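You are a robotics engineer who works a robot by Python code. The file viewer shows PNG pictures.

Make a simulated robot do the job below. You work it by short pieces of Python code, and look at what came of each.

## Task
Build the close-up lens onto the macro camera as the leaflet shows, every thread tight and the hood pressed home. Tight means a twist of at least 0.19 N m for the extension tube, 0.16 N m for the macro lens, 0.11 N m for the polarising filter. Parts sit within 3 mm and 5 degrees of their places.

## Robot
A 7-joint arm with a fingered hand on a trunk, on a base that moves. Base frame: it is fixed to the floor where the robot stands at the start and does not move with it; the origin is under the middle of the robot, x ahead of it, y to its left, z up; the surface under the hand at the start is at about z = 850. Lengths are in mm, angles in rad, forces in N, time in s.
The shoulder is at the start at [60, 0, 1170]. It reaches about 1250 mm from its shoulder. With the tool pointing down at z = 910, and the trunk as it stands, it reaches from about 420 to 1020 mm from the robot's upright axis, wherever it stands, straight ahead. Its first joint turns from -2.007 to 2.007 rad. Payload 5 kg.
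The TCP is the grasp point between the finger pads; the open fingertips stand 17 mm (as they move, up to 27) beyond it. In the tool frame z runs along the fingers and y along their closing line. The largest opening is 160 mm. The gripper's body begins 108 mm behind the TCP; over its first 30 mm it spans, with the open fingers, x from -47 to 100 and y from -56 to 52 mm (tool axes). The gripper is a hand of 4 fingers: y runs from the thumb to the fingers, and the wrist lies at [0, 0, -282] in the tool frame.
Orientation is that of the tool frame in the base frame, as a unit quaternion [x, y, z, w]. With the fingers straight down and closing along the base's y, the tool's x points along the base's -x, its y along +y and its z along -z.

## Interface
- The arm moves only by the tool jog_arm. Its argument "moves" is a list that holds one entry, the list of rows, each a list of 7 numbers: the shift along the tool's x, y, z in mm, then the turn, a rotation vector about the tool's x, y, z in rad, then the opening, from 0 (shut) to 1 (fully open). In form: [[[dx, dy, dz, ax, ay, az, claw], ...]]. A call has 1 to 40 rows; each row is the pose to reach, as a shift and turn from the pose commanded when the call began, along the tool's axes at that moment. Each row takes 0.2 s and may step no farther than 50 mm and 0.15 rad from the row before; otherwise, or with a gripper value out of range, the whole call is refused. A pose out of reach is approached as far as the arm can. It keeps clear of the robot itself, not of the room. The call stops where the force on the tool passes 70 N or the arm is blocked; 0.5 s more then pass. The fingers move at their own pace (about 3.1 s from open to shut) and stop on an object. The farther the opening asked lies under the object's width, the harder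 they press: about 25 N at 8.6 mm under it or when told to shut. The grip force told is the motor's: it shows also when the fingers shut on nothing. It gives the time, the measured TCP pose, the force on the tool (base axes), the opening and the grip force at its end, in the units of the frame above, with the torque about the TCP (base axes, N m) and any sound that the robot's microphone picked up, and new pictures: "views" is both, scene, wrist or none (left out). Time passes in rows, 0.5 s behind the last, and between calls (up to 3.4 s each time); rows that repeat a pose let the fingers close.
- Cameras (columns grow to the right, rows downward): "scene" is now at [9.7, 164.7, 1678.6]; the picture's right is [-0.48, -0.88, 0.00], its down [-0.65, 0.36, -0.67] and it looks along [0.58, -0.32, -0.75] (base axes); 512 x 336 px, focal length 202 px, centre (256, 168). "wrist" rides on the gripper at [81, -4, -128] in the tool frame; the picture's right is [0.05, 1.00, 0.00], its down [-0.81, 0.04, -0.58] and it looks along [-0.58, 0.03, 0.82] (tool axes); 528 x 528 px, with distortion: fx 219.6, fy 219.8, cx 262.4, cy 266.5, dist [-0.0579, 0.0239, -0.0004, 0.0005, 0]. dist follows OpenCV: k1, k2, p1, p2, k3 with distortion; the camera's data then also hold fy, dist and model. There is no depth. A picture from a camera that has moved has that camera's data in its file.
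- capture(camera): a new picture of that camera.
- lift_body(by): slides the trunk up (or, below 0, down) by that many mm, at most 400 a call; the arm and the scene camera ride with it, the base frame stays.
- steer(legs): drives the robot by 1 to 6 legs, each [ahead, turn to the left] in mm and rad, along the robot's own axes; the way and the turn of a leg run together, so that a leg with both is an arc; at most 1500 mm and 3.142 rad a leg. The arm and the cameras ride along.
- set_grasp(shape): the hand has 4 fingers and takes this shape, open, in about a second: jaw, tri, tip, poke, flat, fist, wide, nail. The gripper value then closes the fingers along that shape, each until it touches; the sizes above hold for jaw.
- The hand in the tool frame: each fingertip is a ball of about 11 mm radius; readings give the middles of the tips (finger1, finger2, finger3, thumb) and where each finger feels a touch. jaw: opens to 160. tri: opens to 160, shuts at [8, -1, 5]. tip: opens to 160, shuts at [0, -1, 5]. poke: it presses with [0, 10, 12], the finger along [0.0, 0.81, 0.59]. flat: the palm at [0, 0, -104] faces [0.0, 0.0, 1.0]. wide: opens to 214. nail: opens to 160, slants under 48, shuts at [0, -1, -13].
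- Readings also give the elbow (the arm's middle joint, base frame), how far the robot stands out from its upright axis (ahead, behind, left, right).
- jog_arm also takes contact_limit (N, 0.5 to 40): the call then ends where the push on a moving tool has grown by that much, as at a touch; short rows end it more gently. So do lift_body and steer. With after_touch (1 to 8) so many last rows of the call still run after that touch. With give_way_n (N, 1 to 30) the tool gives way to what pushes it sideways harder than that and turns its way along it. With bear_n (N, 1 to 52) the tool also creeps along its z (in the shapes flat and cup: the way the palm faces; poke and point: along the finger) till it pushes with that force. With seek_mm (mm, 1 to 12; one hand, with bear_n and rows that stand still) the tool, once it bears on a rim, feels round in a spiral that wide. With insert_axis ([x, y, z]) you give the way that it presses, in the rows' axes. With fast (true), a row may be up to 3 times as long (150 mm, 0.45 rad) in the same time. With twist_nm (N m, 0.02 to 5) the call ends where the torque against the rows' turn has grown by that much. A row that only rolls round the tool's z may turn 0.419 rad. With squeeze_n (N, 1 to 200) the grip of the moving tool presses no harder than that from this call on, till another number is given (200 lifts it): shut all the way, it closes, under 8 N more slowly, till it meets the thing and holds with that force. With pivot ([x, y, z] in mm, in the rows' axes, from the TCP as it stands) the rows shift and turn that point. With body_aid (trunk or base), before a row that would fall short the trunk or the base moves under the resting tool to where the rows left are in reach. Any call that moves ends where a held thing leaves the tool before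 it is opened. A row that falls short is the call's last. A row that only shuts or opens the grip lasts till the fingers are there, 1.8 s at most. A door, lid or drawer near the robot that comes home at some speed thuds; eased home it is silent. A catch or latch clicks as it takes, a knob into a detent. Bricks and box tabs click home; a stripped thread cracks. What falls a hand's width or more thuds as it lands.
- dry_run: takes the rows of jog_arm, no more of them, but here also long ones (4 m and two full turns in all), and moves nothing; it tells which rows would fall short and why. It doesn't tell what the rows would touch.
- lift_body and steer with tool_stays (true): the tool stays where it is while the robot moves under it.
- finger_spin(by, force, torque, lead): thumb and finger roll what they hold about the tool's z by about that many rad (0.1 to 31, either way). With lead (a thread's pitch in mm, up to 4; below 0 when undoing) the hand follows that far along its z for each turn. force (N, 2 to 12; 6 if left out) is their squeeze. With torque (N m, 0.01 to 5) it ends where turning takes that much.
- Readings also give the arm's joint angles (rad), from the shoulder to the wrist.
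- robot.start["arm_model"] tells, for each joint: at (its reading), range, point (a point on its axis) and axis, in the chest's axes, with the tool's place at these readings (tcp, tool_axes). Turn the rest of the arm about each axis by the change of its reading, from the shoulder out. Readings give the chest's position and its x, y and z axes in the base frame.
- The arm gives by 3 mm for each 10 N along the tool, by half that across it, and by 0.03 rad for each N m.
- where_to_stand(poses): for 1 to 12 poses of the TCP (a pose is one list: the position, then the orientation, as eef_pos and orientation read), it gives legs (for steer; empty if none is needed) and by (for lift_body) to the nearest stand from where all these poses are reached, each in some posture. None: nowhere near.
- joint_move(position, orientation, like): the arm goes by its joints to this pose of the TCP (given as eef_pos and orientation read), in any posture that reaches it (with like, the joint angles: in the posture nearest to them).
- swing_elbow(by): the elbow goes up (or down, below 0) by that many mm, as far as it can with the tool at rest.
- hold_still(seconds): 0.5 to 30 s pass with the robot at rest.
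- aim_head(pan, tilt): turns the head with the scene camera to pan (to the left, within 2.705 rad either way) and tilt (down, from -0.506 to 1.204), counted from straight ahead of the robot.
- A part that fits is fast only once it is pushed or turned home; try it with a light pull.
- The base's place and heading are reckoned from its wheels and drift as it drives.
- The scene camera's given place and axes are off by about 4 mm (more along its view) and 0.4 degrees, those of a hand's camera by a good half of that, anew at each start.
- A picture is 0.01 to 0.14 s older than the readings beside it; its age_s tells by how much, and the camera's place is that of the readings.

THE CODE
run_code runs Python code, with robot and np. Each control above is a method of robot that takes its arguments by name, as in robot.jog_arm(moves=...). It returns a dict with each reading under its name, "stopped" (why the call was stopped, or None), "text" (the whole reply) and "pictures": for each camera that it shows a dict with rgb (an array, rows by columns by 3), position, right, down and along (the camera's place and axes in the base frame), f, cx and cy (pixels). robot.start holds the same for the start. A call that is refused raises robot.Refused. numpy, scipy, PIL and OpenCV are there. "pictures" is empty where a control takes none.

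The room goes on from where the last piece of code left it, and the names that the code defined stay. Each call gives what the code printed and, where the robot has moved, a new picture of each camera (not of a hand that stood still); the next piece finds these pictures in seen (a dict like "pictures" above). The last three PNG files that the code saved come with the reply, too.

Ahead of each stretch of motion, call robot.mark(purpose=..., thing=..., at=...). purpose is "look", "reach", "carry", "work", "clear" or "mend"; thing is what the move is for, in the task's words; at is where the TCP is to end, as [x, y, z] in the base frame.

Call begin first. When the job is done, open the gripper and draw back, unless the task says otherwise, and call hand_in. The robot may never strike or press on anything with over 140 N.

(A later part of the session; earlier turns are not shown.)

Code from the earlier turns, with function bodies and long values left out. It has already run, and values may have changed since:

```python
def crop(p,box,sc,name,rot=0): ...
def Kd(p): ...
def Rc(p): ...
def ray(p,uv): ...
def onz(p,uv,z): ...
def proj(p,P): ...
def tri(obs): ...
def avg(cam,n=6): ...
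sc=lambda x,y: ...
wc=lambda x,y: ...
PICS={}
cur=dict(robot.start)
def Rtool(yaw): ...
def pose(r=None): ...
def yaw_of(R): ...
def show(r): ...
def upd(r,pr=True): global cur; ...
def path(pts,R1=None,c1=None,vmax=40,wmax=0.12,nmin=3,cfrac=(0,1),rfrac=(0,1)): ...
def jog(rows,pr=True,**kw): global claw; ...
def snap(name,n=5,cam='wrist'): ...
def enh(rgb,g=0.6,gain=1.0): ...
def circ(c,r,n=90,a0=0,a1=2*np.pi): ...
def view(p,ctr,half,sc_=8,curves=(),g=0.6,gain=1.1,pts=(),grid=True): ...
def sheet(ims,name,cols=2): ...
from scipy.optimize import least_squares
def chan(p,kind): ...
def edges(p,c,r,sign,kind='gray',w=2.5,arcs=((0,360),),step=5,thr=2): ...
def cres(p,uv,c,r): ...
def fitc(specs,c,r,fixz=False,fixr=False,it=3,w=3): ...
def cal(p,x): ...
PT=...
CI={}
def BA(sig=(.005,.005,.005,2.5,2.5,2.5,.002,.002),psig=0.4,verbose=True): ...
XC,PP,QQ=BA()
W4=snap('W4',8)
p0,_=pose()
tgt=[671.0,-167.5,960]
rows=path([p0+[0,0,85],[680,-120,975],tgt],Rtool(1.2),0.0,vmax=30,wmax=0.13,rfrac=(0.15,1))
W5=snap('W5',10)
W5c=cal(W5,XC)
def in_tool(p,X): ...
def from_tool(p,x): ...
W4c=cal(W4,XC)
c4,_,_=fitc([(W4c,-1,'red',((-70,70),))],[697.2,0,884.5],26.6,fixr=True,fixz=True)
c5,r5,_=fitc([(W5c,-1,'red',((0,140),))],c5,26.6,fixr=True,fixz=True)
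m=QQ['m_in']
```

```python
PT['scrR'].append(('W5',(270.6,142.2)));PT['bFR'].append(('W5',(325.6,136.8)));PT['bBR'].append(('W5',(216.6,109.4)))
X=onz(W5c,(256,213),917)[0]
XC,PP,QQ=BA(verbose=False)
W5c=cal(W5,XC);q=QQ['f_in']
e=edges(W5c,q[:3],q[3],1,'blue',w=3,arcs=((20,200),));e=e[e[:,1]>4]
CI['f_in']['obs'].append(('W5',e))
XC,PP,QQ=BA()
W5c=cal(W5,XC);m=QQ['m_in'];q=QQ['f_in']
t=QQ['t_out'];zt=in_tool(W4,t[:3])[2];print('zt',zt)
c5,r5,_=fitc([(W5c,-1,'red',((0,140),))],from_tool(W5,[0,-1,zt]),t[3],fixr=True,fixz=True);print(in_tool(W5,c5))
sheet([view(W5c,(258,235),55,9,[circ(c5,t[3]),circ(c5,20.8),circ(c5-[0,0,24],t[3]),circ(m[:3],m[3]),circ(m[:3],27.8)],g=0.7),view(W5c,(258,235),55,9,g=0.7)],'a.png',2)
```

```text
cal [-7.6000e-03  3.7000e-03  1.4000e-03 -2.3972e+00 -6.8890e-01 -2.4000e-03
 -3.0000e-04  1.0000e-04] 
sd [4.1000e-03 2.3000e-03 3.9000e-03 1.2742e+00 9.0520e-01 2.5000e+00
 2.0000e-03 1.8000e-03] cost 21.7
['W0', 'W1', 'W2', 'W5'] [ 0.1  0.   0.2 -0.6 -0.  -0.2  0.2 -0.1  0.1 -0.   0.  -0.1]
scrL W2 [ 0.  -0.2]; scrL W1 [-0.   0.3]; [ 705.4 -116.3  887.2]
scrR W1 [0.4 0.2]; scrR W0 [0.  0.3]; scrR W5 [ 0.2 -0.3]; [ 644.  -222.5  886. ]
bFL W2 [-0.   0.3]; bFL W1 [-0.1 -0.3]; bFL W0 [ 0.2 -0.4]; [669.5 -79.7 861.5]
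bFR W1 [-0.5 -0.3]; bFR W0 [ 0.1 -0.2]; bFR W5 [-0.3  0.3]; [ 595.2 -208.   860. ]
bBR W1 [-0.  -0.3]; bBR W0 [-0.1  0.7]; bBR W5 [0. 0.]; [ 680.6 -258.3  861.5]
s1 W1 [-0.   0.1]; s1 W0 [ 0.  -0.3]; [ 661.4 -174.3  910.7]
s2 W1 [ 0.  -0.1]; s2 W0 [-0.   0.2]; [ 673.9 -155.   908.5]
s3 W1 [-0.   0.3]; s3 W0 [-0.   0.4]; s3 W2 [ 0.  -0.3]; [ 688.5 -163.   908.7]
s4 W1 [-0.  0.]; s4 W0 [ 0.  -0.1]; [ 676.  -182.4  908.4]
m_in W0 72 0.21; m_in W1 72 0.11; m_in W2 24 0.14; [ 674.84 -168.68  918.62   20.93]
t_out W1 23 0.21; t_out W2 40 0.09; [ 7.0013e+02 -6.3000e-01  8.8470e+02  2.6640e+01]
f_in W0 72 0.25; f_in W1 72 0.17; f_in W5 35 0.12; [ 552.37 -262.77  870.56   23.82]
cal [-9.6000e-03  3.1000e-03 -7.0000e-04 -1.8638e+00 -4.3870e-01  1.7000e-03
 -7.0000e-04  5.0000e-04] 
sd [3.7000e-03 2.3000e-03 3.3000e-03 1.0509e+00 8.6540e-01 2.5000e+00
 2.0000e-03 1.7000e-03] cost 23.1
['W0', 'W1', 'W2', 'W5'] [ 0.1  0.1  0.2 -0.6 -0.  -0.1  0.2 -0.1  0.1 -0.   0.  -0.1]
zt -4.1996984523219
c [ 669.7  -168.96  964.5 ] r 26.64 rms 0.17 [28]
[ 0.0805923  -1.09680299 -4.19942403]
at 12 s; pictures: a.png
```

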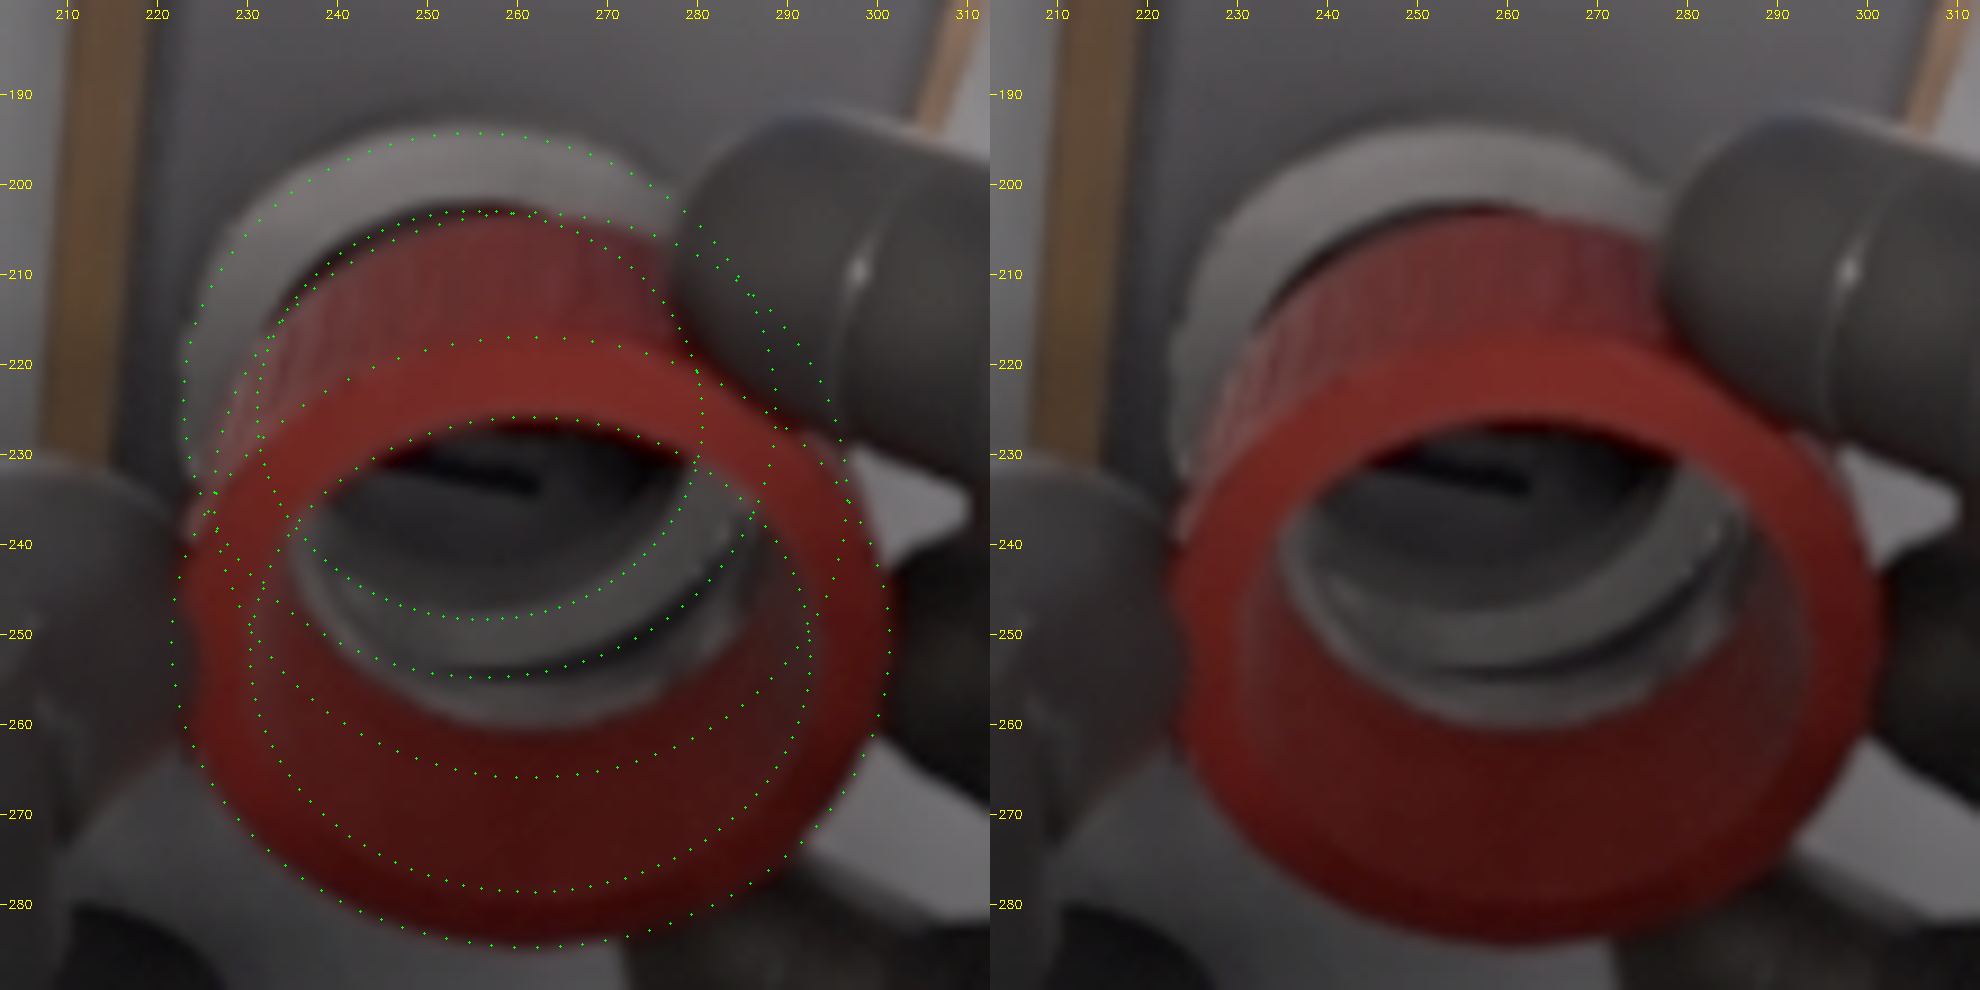

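```python
e=edges(W5c,m[:3],m[3],1,'g',w=2.2,arcs=((255,305),(70,140)),thr=1.5)
CI['m_in']['obs'].append(('W5',e))
XC,PP,QQ=BA()
W5c=cal(W5,XC);m=QQ['m_in'];t=QQ['t_out'];zt=in_tool(W4,t[:3])[2]
c5,r5,_=fitc([(W5c,-1,'red',((0,140),))],from_tool(W5,[0,-1,zt]),t[3],fixr=True,fixz=True);print(in_tool(W5,c5))
c5b,_,Eb=fitc([(W5c,-1,'red',((235,320),))],c5-[0,0,24],t[3],fixr=True,fixz=True);print(in_tool(W5,c5b))
c5i,_,Ei=fitc([(W5c,1,'red',((205,295),))],c5,20.9,fixr=True,fixz=True);print(in_tool(W5,c5i))
sheet([view(W5c,(258,235),55,9,[circ(m[:3],m[3])],pts=np.r_[e,Eb[0][1],Ei[0][1]],g=0.7)],'a.png',1)
```

```text
scrL W2 [ 0.  -0.2]; scrL W1 [-0.   0.3]; [ 705.8 -116.3  885.9]
scrR W1 [0.5 0.2]; scrR W0 [0.2 0.3]; scrR W5 [ 0.1 -0.5]; [ 643.5 -222.   885.9]
bFL W2 [-0.   0.3]; bFL W1 [-0.  -0.3]; bFL W0 [ 0.2 -0.5]; [669.8 -79.4 860.3]
bFR W1 [-0.5 -0.3]; bFR W0 [ 0.2 -0.1]; bFR W5 [-0.3  0.2]; [ 594.8 -207.5  860.1]
bBR W1 [ 0.1 -0.2]; bBR W0 [-0.1  0.7]; bBR W5 [ 0. -0.]; [ 680.  -258.   861.1]
s1 W1 [-0.   0.1]; s1 W0 [ 0.  -0.2]; [ 661.4 -174.2  910.1]
s2 W1 [ 0.  -0.1]; s2 W0 [-0.   0.2]; [ 673.9 -154.9  907.9]
s3 W1 [0.  0.2]; s3 W0 [-0.1  0.4]; s3 W2 [ 0.  -0.3]; [ 688.6 -163.   907.7]
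s4 W1 [-0.  0.]; s4 W0 [ 0. -0.]; [ 675.9 -182.4  907.8]
m_in W0 72 0.24; m_in W1 72 0.11; m_in W2 24 0.12; m_in W5 24 0.1; [ 675.06 -168.78  917.58   20.99]
t_out W1 23 0.21; t_out W2 40 0.09; [ 7.0093e+02 -1.5000e-01  8.8326e+02  2.6780e+01]
f_in W0 72 0.3; f_in W1 72 0.16; f_in W5 35 0.15; [ 551.75 -262.04  871.08   23.84]
cal [-4.9000e-03  2.1000e-03  3.0000e-03 -3.1442e+00 -4.0000e-03  6.2000e-03
 -3.0000e-04 -1.0000e-04] 
sd [3.100e-03 2.200e-03 3.100e-03 9.418e-01 8.059e-01 2.500e+00 1.900e-03
 1.700e-03] cost 26.7
['W0', 'W1', 'W2', 'W5'] [ 0.2  0.1  0.1 -0.7 -0.3 -0.   0.2  0.1 -0.1 -0.   0.   0. ]
c [ 669.88 -167.57  963.06] r 26.78 rms 0.16 [28]
[-1.28861392 -0.76476503 -2.76781653]
c [ 670.02 -167.79  939.06] r 26.78 rms 0.12 [17]
[-1.19576218 -0.96839125 21.23264355]
c [ 669.52 -167.4   963.06] r 20.9 rms 0.21 [18]
[-1.31347699 -0.36559841 -2.76809326]
at 12 s; pictures: a.png
```

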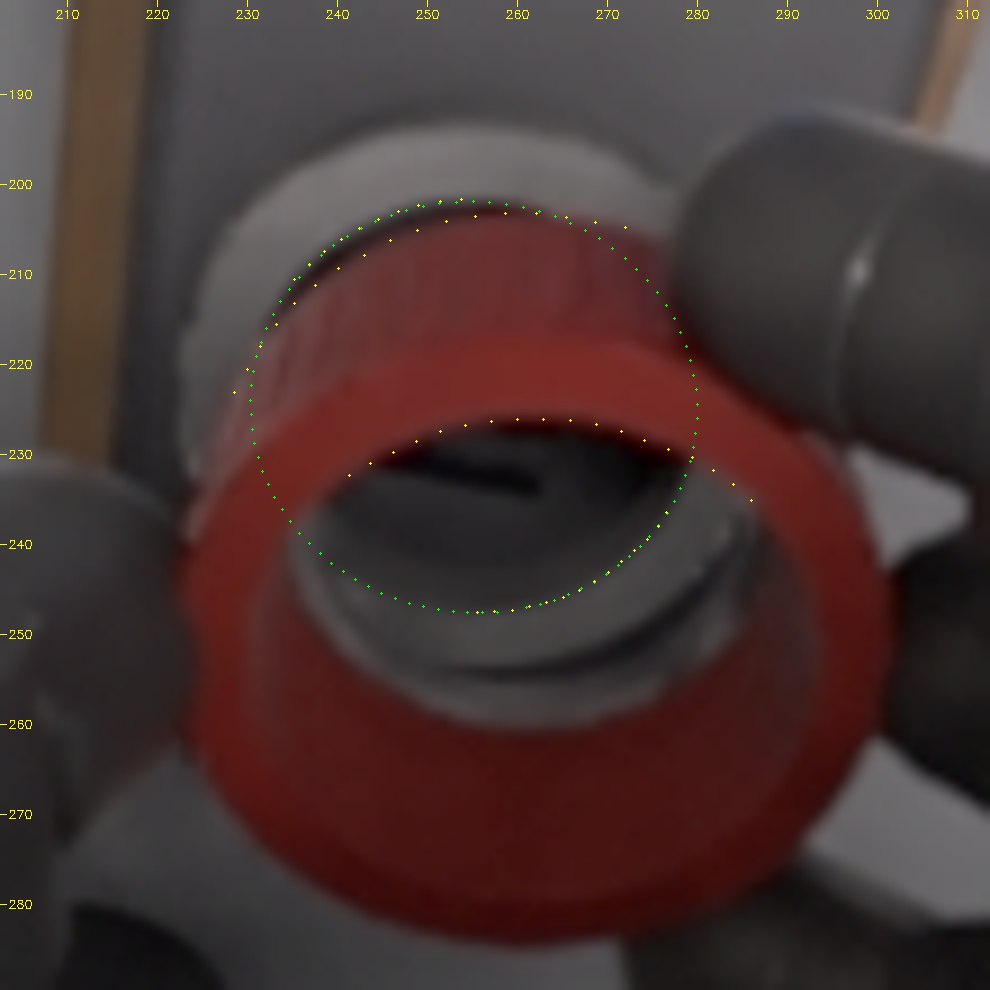

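```python
AX=np.array([675.0,-168.7]);off=np.array([-1.1,-1.0,0])
def tcp_for(ax,z,R,off): 
    o=R.apply(off);return np.array([ax[0]-o[0],ax[1]-o[1],z])
R1=Rtool(1.2)
tgt=tcp_for(AX,950,R1,off);print(tgt)
robot.mark(purpose='carry',thing='extension tube',at=[*tgt[:2],944])
jog(path([tgt],R1,0.0,vmax=6))
W6=snap('W6',10);W6c=cal(W6,XC)
c6,_,_=fitc([(W6c,-1,'red',((0,140),))],from_tool(W6,[-1.2,-.8,zt]),t[3],fixr=True,fixz=True);print(in_tool(W6,c6))
sheet([view(W6c,(258,235),55,9,[circ(m[:3],m[3]),circ(m[:3],27.9)],g=0.7),view(W6c,(258,235),55,9,g=0.7)],'a.png',2)
```

```text
[ 673.66936738 -169.36288524  950.        ]
t: 13.3
eef_pos: [674.1, -169.2, 950.1]
orientation: [-0.563, 0.826, -0.001, -0.001]
ft_force: [-0.2, -0.6, -0.3]
moment: [0.02, 0.0, 0.0]
width: 37.9
gripper_force: 11.9
shape: jaw
fingertips: [[29.5, 17.3, 5.5], [0.3, 35.0, 5.5], [-29.9, 19.0, 6.0], [0.3, -37.1, 4.0]]
touch: [[21.5, 13.6, 5.7], [0.2, 25.7, 5.0], [-23.0, 14.6, 6.1], [0.3, -27.8, 4.6]]
joint angles: [0.709, 0.665, 0.579, 1.871, -0.518, 0.761, -2.609]
elbow: [330.9, -204.2, 1539.2]
joints allow a turn about the tool's z of: [6.283, -0.873]
trunk travel left (down, up): [-525.0, 465.0]
robot x, y, heading: [-0.8, 3.2, 0.0]
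stands out: [761.0, 310.0, 350.0, 350.0]
chest position: [0.1, -0.6, 1169.8]
chest axes: [[1.0, 0.0, -0.0002], [0.0, 1.0, 0.0001], [0.0002, -0.0001, 1.0]]
head pan, tilt: [-0.504, 0.841]
c [ 674.09 -167.74  952.86] r 26.78 rms 0.17 [28]
[-1.34459386  0.53796047 -2.76521759]
at 13 s; pictures: scene, wrist, a.png
```

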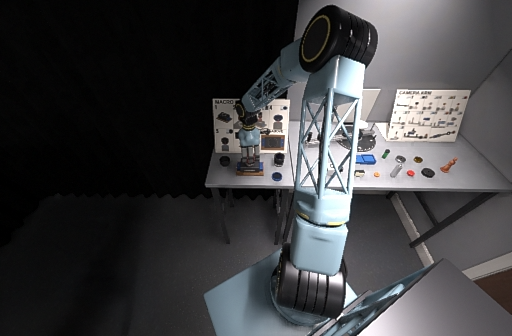

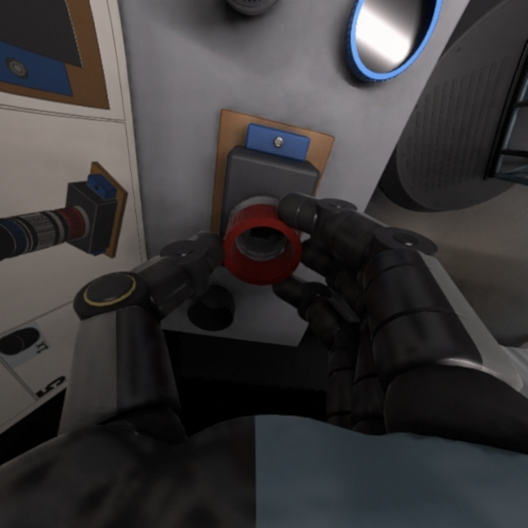

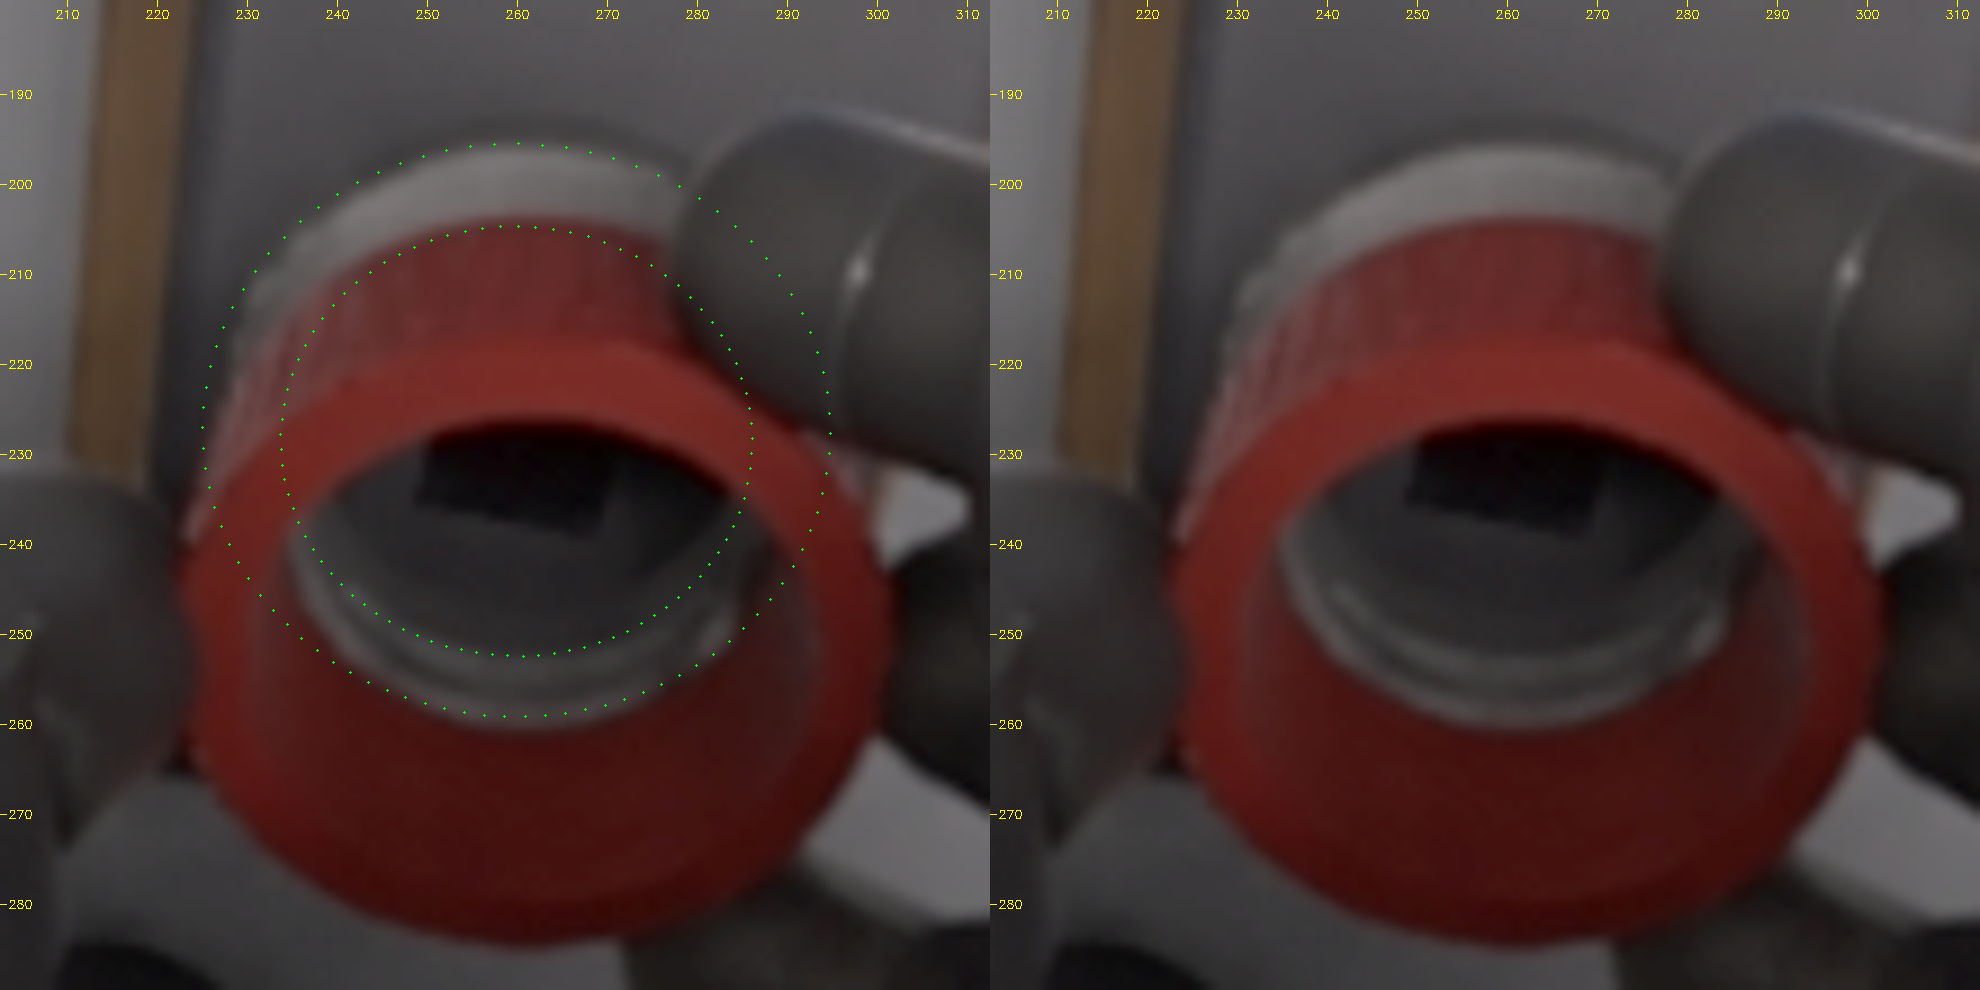

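```python
for k,p in PICS.items():
    print(k,in_tool(p,p['position']).round(2),np.round(p['R'].inv().apply(p['along']),4),np.round(p['R'].inv().apply(p['right']),4))
for i in range(4):
    p=robot.capture(camera='wrist')['pictures']['wrist'];print(p['position'],p['along'],p['right'])
print(cur['pictures']['wrist']['position'])
```

```text
W0 [  82.2    -2.55 -127.41] [-0.5767  0.0299  0.8165] [5.190e-02 9.987e-01 2.000e-04]
W1 [  81.7   -3.4 -127.9] [-0.577   0.03    0.8163] [ 0.0503  0.9987 -0.0011]
W2 [  80.7   -4.1 -128.7] [-0.5772  0.0302  0.816 ] [ 5.200e-02  9.987e-01 -2.000e-04]
W3 [  81.    -3.7 -128.6] [-0.5773  0.0312  0.8159] [ 5.300e-02  9.986e-01 -7.000e-04]
W4 [  81.     -3.64 -128.61] [-0.5774  0.0302  0.8159] [5.310e-02 9.986e-01 7.000e-04]
W5 [  81.45   -4.47 -128.17] [-0.5772  0.0291  0.8161] [ 0.0489  0.9987 -0.001 ]
W6 [  80.9    -3.45 -127.57] [-0.577   0.031   0.8162] [ 0.052   0.9986 -0.0012]
[ 647.8 -245.4 1077.9] [ 0.1816  0.5461 -0.8178] [-9.485e-01  3.167e-01  8.000e-04]
[ 647.8 -245.4 1077.9] [ 0.1816  0.5461 -0.8178] [-9.485e-01  3.167e-01  8.000e-04]
[ 647.8 -245.4 1077.9] [ 0.1816  0.5461 -0.8178] [-9.485e-01  3.167e-01  8.000e-04]
[ 647.8 -245.4 1077.9] [ 0.1816  0.5461 -0.8178] [-9.485e-01  3.167e-01  8.000e-04]
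Traceback (most recent call last):
  File "code18", line 6, in <module>
    print(cur['pictures']['wrist']['position'])
          ~~~~~~~~~~~~~~~^^^^^^^^^
KeyError: 'wrist'
at 13 s; pictures: none, as the robot has not moved
```

```python
m6,_,E=fitc([(W6c,1,'g',((15,115),))],m[:3],m[3],fixr=True,fixz=True,w=2)
m6o,_,E2=fitc([(W6c,-1,'g',((225,310),))],m[:3],27.9,fixr=True,fixz=True,w=2)
c6b,_,Eb=fitc([(W6c,-1,'red',((235,320),))],c6-[0,0,24],t[3],fixr=True,fixz=True)
m5o,_,_=fitc([(W5c,-1,'g',((225,310),))],m[:3],27.9,fixr=True,fixz=True,w=2)
print(in_tool(W6,m6),in_tool(W6,m6o),in_tool(W6,c6b))
sheet([view(W6c,(258,235),55,9,pts=np.r_[E[0][1],E2[0][1],Eb[0][1]],g=0.7)],'a.png',1)
```

```text
c [ 673.73 -168.21  917.58] r 20.99 rms 0.08 [18]
c [ 674.15 -168.13  917.58] r 27.9 rms 0.3 [17]
c [ 674.29 -167.49  928.86] r 26.78 rms 0.13 [17]
c [ 675.49 -168.72  917.58] r 27.9 rms 0.21 [17]
[-0.87709551  0.72042989 32.5219522 ] [-1.10840815  0.36303155 32.52149726] [-1.72176804  0.46165416 21.23387007]
at 13 s; pictures: a.png
```

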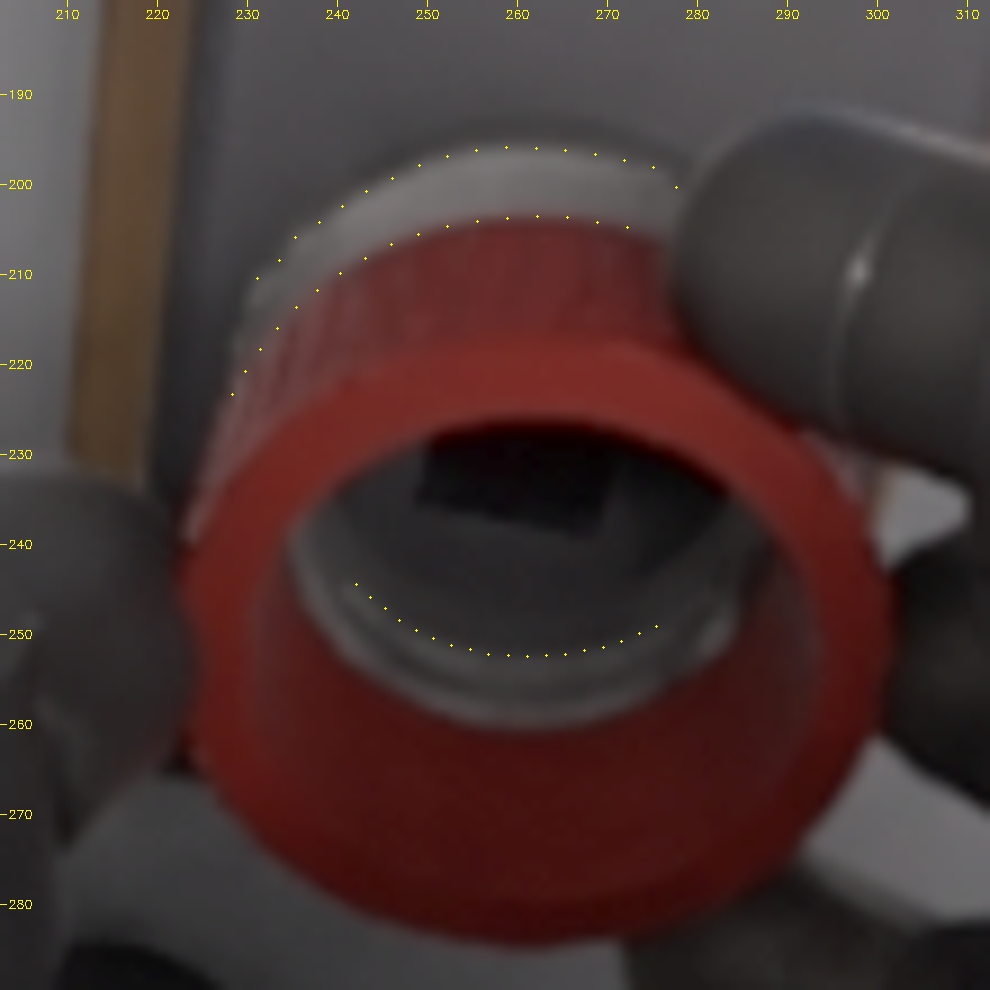

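```python
rows=[[0.3*min(1,i/2),0,1.5*i,0,0,0,0] for i in range(1,9)]
jog(rows,contact_limit=3)
W7=snap('W7',10);W7c=cal(W7,XC)
sheet([view(W7c,(258,235),55,9,g=0.7)],'a.png',1)
```

```text
t: 15.3
eef_pos: [675.1, -169.4, 940.3]
orientation: [-0.563, 0.826, 0.0, -0.003]
ft_force: [0.4, 0.7, -1.9]
moment: [0.03, 0.07, 0.05]
width: 37.6
gripper_force: 12.3
shape: jaw
fingertips: [[29.5, 17.3, 5.5], [0.3, 35.0, 5.5], [-31.0, 18.8, 6.6], [0.0, -35.6, 3.4]]
touch: [[22.6, 14.3, 5.4], [-0.3, 26.8, 6.7], [-23.5, 15.2, 7.2], [-0.9, -25.5, 4.0]]
joint angles: [0.703, 0.679, 0.572, 1.869, -0.525, 0.75, -2.604]
elbow: [337.1, -204.9, 1539.6]
joints allow a turn about the tool's z of: [6.283, -0.873]
trunk travel left (down, up): [-525.0, 465.0]
robot x, y, heading: [-0.8, 3.2, 0.0]
stands out: [761.0, 310.0, 350.0, 350.0]
chest position: [0.1, -0.6, 1169.8]
chest axes: [[1.0, 0.0, -0.0002], [0.0, 1.0, 0.0001], [0.0002, -0.0001, 1.0]]
head pan, tilt: [-0.504, 0.841]
stopped in row 7: the force on the tool changed by as much as was asked; the commanded pose now lies on the row's line, as far along as the tool got
at 15 s; pictures: scene, wrist, a.png
```

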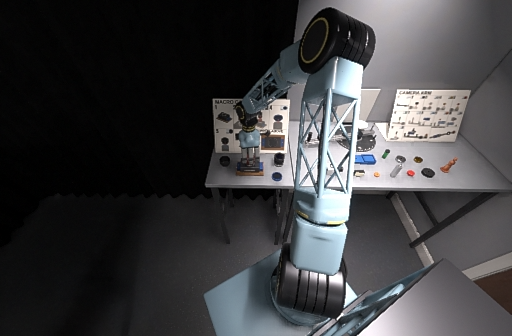

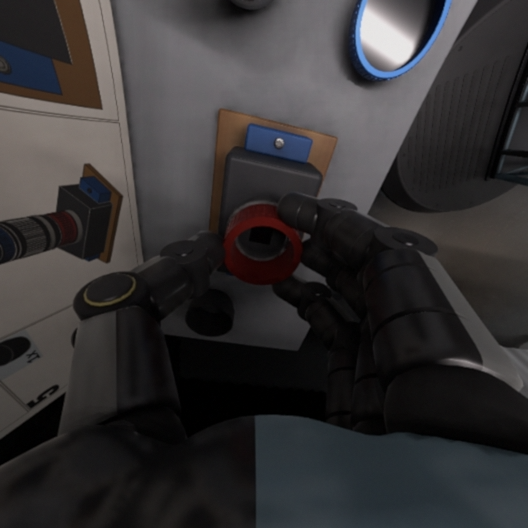

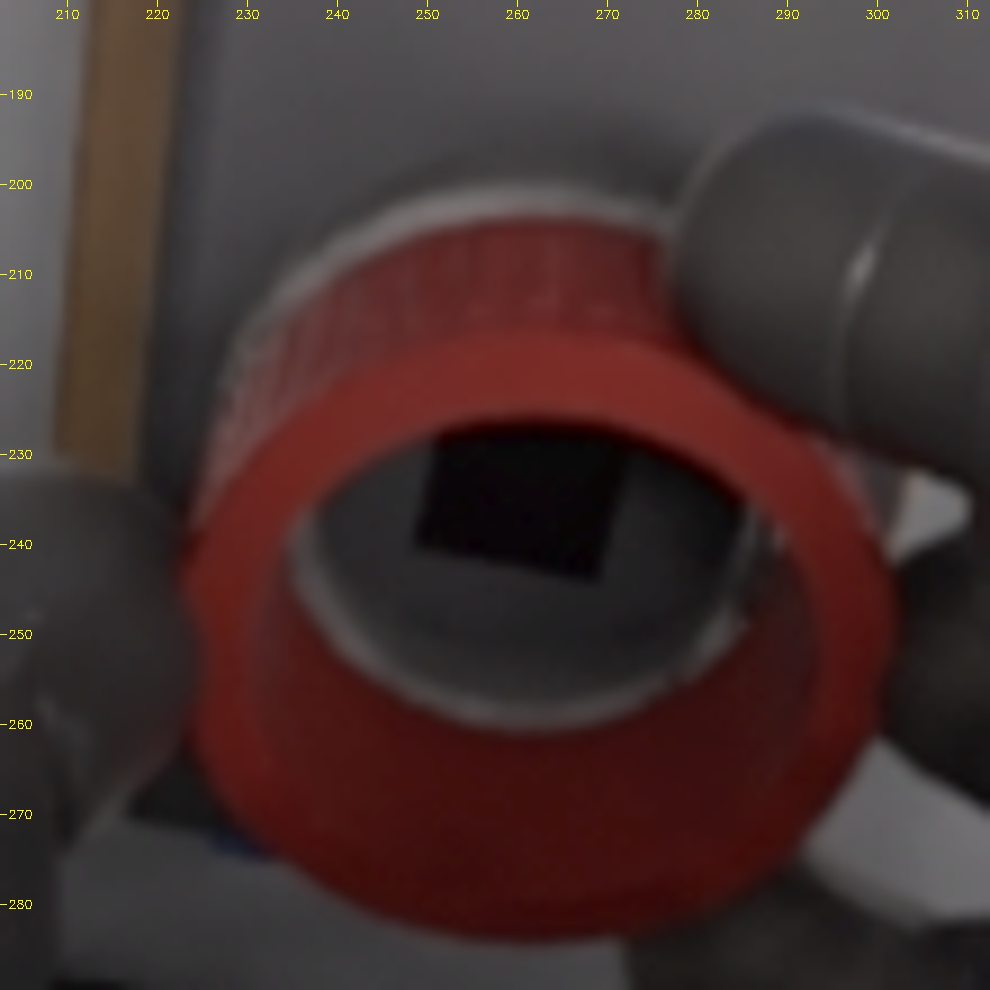

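```python
def turn(a,step,c=0.0,ramp=2,**kw):
    angs=[];x=0;i=0
    while x<abs(a)-1e-6:
        i+=1;x=min(abs(a),x+step*min(1,i/(ramp+1)));angs.append(np.sign(a)*x)
    y0=yaw_of(pose()[1]);z0=pose()[0][2]
    r=jog([[0,0,0,0,0,q,c] for q in angs],**kw)
    dy=(y0-yaw_of(pose()[1]));dy=(dy+0.3)%(2*np.pi)-0.3 if a>0 else -((-dy+0.3)%(2*np.pi)-0.3)
    print('turned',round(dy,3),'dz',round(pose()[0][2]-z0,2),'yaw',round(yaw_of(pose()[1]),3))
    return r
robot.mark(purpose='work',thing='extension tube',at=[675,-169,938.5])
turn(2.4,0.12,bear_n=3,twist_nm=0.12,pivot=[-1.0,-0.7,0],squeeze_n=9)
W8=snap('W8',10);W8c=cal(W8,XC)
sheet([view(W8c,(258,235),55,9,g=0.7)],'a.png',1)
```

```text
t: 19.9
eef_pos: [673.9, -167.9, 939.6]
orientation: [0.565, 0.825, 0.003, 0.002]
ft_force: [-2.2, -2.8, 3.1]
moment: [0.01, 0.0, 0.04]
width: 37.1
gripper_force: 8.7
shape: jaw
fingertips: [[29.8, 18.1, 7.1], [0.3, 35.0, 5.5], [-29.8, 19.6, 6.7], [-0.2, -36.8, 3.5]]
touch: [[22.1, 13.7, 6.6], [0.3, 25.3, 5.7], [-23.1, 13.5, 6.0], [-0.7, -26.8, 4.3]]
joint angles: [0.258, 0.6, -0.012, 1.874, 0.014, 0.661, -0.649]
elbow: [369.2, -82.1, 1559.4]
joints allow a turn about the tool's z of: [4.538, -3.316]
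trunk travel left (down, up): [-525.0, 465.0]
robot x, y, heading: [-0.8, 3.2, 0.0]
stands out: [755.0, 310.0, 350.0, 350.0]
chest position: [-0.2, -0.6, 1169.9]
chest axes: [[1.0, -0.0001, 0.0001], [0.0001, 1.0, 0.0001], [-0.0001, -0.0001, 1.0]]
head pan, tilt: [-0.504, 0.841]
turned 2.397 dz -0.7 yaw -1.201
at 20 s; pictures: scene, wrist, a.png
```

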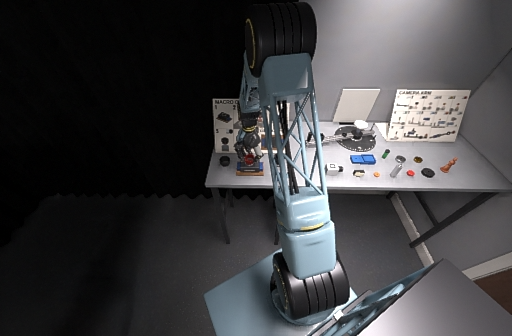

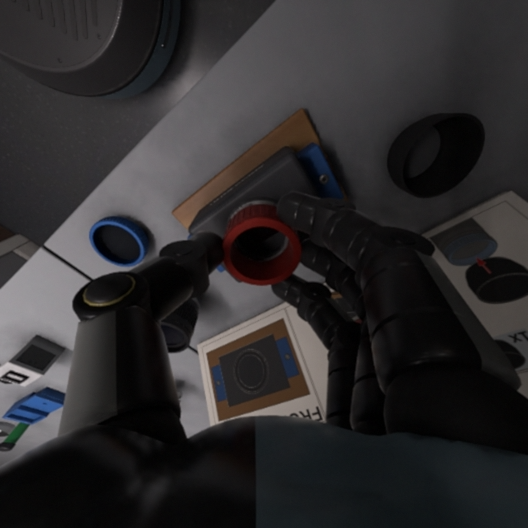

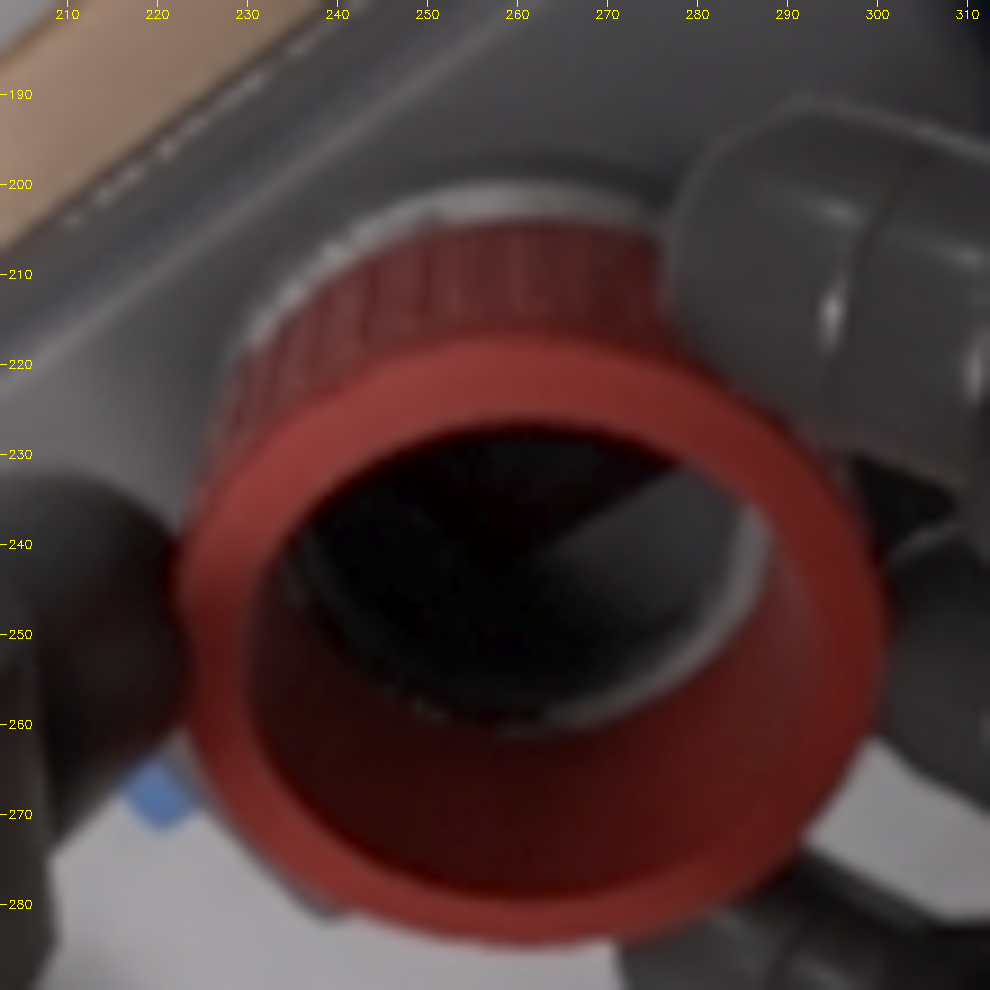

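```python
def turn(a,step,c=0.0,ramp=2,shift=(0,0,0),**kw):
    angs=[];x=0;i=0
    while x<abs(a)-1e-6:
        i+=1;x=min(abs(a),x+step*min(1,i/(ramp+1)));angs.append(np.sign(a)*x)
    p0,R0=pose();y0=yaw_of(R0);sh=R0.inv().apply(np.array(shift,float))
    r=jog([[*(sh*min(1,(i+1)/3)),0,0,q,c] for i,q in enumerate(angs)],**kw)
    dy=(y0-yaw_of(pose()[1]));dy=(dy+0.2)%(2*np.pi)-0.2 if a>0 else -((-dy+0.2)%(2*np.pi)-0.2)
    print('turned',round(dy,3),'dz',round(pose()[0][2]-p0[2],2),'yaw',round(yaw_of(pose()[1]),3))
    return r
print(robot.dry_run(moves=[[[0,0,0,0,0,0.15*i,0] for i in range(1,29)]])['text'])
turn(4.05,0.15,shift=(-0.4,-0.5,0),bear_n=3,twist_nm=0.12,pivot=[-0.6,-0.5,0])
W9=snap('W9',10);W9c=cal(W9,XC)
sheet([view(W9c,(258,235),55,9,g=0.7)],'a.png',1)
```

```text
every row is in reach
fingertips at the last pose, as now bent (base frame): [[642.0, -179.0, 933.0], [648.0, -145.0, 934.0], [680.0, -132.0, 934.0], [704.0, -191.0, 936.0]]
t: 25.9
eef_pos: [673.9, -168.9, 939.1]
orientation: [-0.492, 0.87, -0.002, 0.0]
ft_force: [2.2, -2.9, 3.0]
moment: [0.06, 0.0, 0.02]
width: 37.5
gripper_force: 8.9
shape: jaw
fingertips: [[29.9, 17.7, 6.4], [0.3, 35.0, 5.5], [-29.8, 19.4, 6.4], [-0.2, -36.8, 3.5]]
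touch: [[21.8, 14.9, 5.6], [0.2, 26.0, 5.9], [-22.9, 15.2, 6.7], [0.8, -27.1, 3.6]]
joint angles: [-0.417, 0.843, -0.948, 1.874, 0.878, 0.904, 2.717]
elbow: [430.0, 123.4, 1484.5]
joints allow a turn about the tool's z of: [0.524, -6.283]
trunk travel left (down, up): [-525.0, 465.0]
robot x, y, heading: [-0.8, 3.2, 0.0]
stands out: [756.0, 310.0, 350.0, 350.0]
chest position: [-0.0, -0.6, 1169.9]
chest axes: [[1.0, 0.0, -0.0001], [0.0, 1.0, 0.0001], [0.0001, -0.0001, 1.0]]
head pan, tilt: [-0.504, 0.841]
turned 4.053 dz -0.5 yaw 1.029
at 26 s; pictures: scene, wrist, a.png
```

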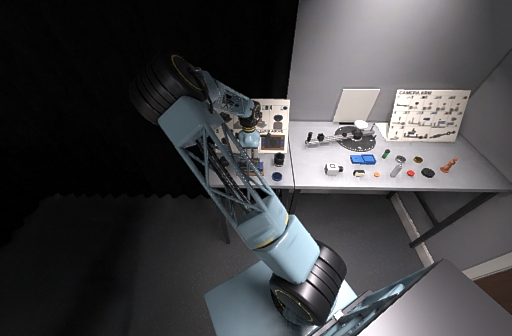

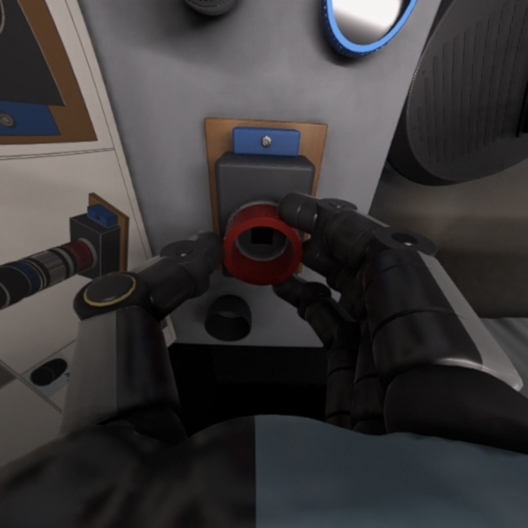

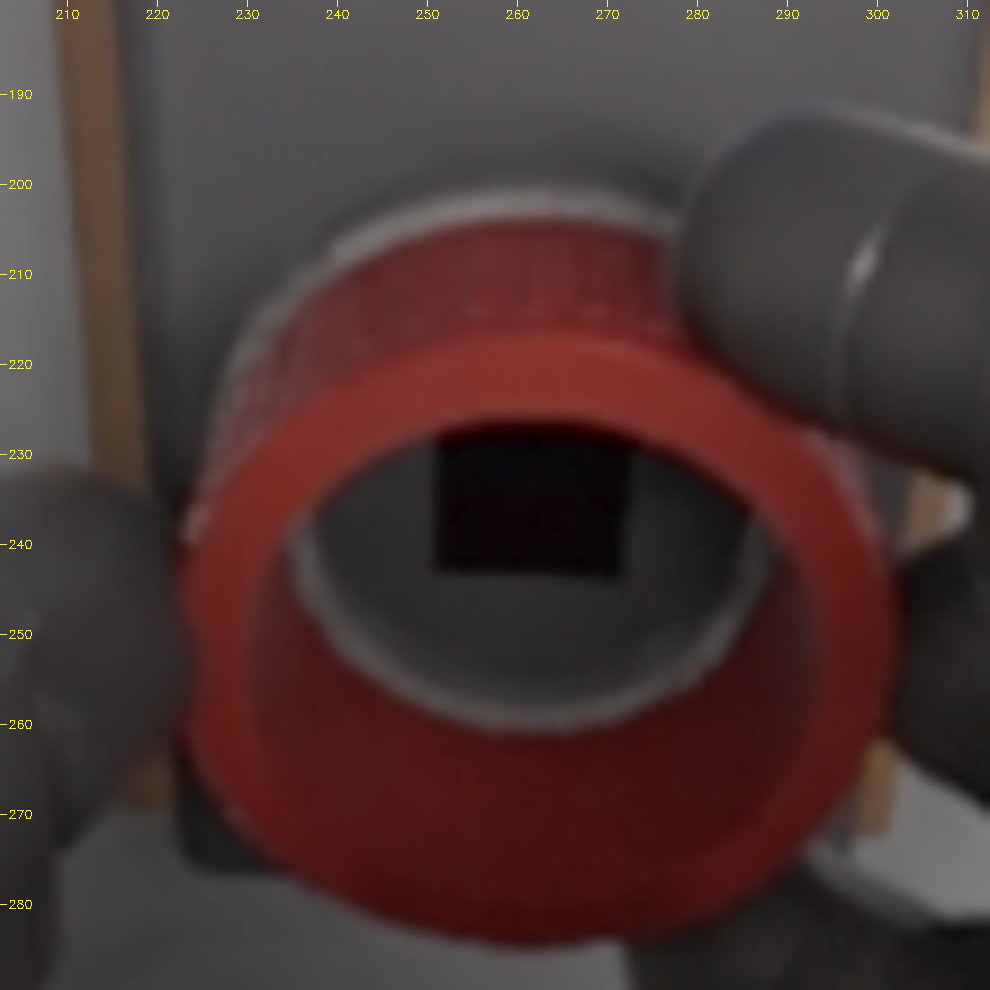

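```python
def toolcam(p):
    """camera in the tool frame's nominal place, as seen from a tool at the origin, yaw 0"""
    q=dict(p);R0=Rtool(0)
    q['R']=R0;q['tcp']=np.zeros(3);q['position']=R0.apply(CAMP)
    q['right'],q['down'],q['along']=R0.apply(CAMR.T)
    return cal(q,XC)
def meancam():
    P=np.mean([in_tool(p,p['position']) for p in PICS.values()],0)
    M=np.mean([p['R'].inv().as_matrix()@Rc(p) for p in PICS.values()],0);U,_,V=np.linalg.svd(M)
    return P,U@V
CAMP,CAMR=meancam();print(CAMP)
for k in ['W5','W6','W7','W8','W9']:
    q=toolcam(PICS[k])
    c,_,_=fitc([(q,-1,'red',((-70,70),))],[1.2,-.5,2.8],26.78,fixr=True,fixz=True)
    cb,_,_=fitc([(q,-1,'red',((165,245),))],c-[0,0,24],26.78,fixr=True,fixz=True)
    if k in('W7','W8','W9'):
        uv=edges(q,cb-[0,0,2],27.9,-1,'g',w=2,arcs=((165,215),),step=3)
        o=least_squares(lambda z:cres(q,uv,np.r_[cb[:2],z[0]],27.9),[-23]);print(k,'gap',cb[2]-o.x[0],np.std(o.fun))
```

```text
[  81.18447399   -3.65131357 -128.53148247]
c [1.93 0.16 2.8 ] r 26.78 rms 0.16 [28]
c [  1.59  -0.13 -21.2 ] r 26.78 rms 0.11 [16]
c [2.03 0.17 2.8 ] r 26.78 rms 0.19 [28]
c [  1.76   0.12 -21.2 ] r 26.78 rms 0.12 [16]
c [1.75 0.23 2.8 ] r 26.78 rms 0.21 [28]
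c [  1.73   0.44 -21.2 ] r 26.78 rms 0.11 [16]
W7 gap 4.323118135498465 0.24377842056349946
c [ 2.23 -0.31  2.8 ] r 26.78 rms 0.37 [28]
c [  1.89  -0.37 -21.2 ] r 26.78 rms 0.15 [16]
W8 gap 4.9721336089819985 0.13355298767636192
c [2.21 0.37 2.8 ] r 26.78 rms 0.31 [28]
c [  1.86   0.26 -21.2 ] r 26.78 rms 0.11 [16]
W9 gap 3.7200107722093847 0.2491959431838188
at 26 s; pictures: none, as the robot has not moved
```

```python
def regrip(a,copen,shift=(0,0,0),pivot=(-0.6,-0.4,0),wait=3,**kw):
    p0,R0=pose();sh=R0.inv().apply(np.array(shift,float))
    n=int(np.ceil(a/0.40))+2
    w=np.ones(n);w[0]=.33;w[1]=.67;w[-1]=.33;w[-2]=.67;ang=-np.cumsum(w)/w.sum()*a
    rows=[[0,0,0,0,0,0,copen]]
    for i,q in enumerate(ang): rows.append([*(sh if i>=0 else 0*sh),0,0,q,copen])
    rows+=[rows[-1][:6]+[0.0]]*(1+wait)
    return jog(rows,pivot=list(pivot),**kw)
regrip(5.9,0.40,shift=(0.4,-0.5,0.3))
```

```text
t: 33.8
eef_pos: [673.1, -168.9, 939.1]
orientation: [-0.318, 0.948, -0.002, 0.0]
ft_force: [-0.3, 1.7, -0.4]
mean force: [0.06, 0.24, 0.03]
moment: [0.0, 0.0, 0.02]
width: 38.9
gripper_force: 2.4
shape: jaw
fingertips: [[29.2, 19.4, 6.7], [0.1, 35.6, 6.7], [-29.8, 20.0, 6.5], [-0.7, -39.6, 4.3]]
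touch: [[22.0, 15.0, 6.9], -, [-22.8, 14.0, 7.3], [0.3, -27.2, 4.4]]
joint angles: [0.637, 0.654, 0.482, 1.876, -0.449, 0.716, -2.114]
elbow: [338.3, -181.5, 1543.7]
joints allow a turn about the tool's z of: [6.283, -1.396]
trunk travel left (down, up): [-525.0, 465.0]
robot x, y, heading: [-0.8, 3.2, 0.0]
stands out: [739.0, 310.0, 350.0, 350.0]
chest position: [-0.1, -0.5, 1169.8]
chest axes: [[1.0, 0.0001, 0.0], [-0.0001, 1.0, 0.0], [0.0, 0.0, 1.0]]
head pan, tilt: [-0.504, 0.841]
at 34 s; pictures: scene, wrist
```

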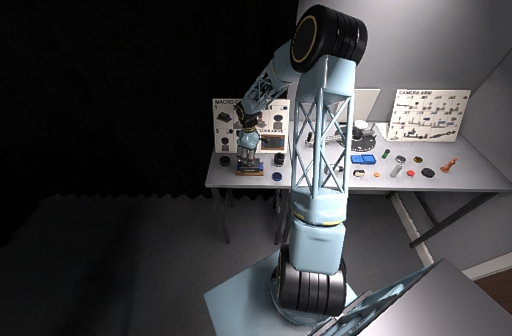

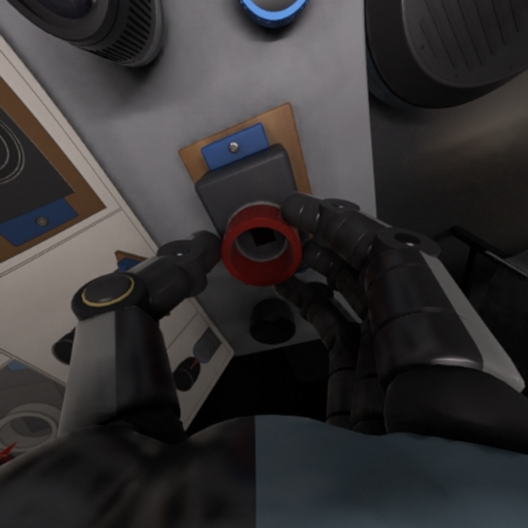

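```python
W10=snap('W10',8)
turn(5.6,0.15,ramp=3,bear_n=2,twist_nm=0.12,pivot=[-0.6,-0.4,0])
W11=snap('W11',10);W11c=cal(W11,XC)
sheet([view(W11c,(258,235),55,9,g=0.7)],'a.png',1)
```

```text
t: 42.1
eef_pos: [674.7, -168.7, 935.8]
orientation: [-0.616, 0.788, 0.0, 0.001]
ft_force: [-1.1, -0.4, 1.9]
moment: [-0.06, -0.01, 0.06]
width: 38.8
gripper_force: 8.8
shape: jaw
fingertips: [[30.3, 17.0, 6.0], [0.0, 35.7, 6.5], [-30.3, 17.8, 5.4], [-0.2, -37.4, 3.7]]
touch: [[21.9, 14.1, 5.8], [-0.3, 26.2, 5.7], [-23.0, 15.5, 6.4], [-0.1, -26.8, 4.4]]
joint angles: [-0.363, 0.801, -0.862, 1.874, 0.806, 0.855, 2.47]
elbow: [425.6, 106.4, 1496.1]
joints allow a turn about the tool's z of: [0.698, -6.283]
trunk travel left (down, up): [-525.0, 465.0]
robot x, y, heading: [-0.8, 3.2, 0.0]
stands out: [762.0, 310.0, 350.0, 350.0]
chest position: [-0.1, -0.4, 1169.8]
chest axes: [[1.0, -0.0001, 0.0], [0.0001, 1.0, -0.0001], [0.0, 0.0001, 1.0]]
head pan, tilt: [-0.504, 0.841]
turned 5.603 dz -3.3 yaw 1.327
at 42 s; pictures: scene, wrist, a.png
```

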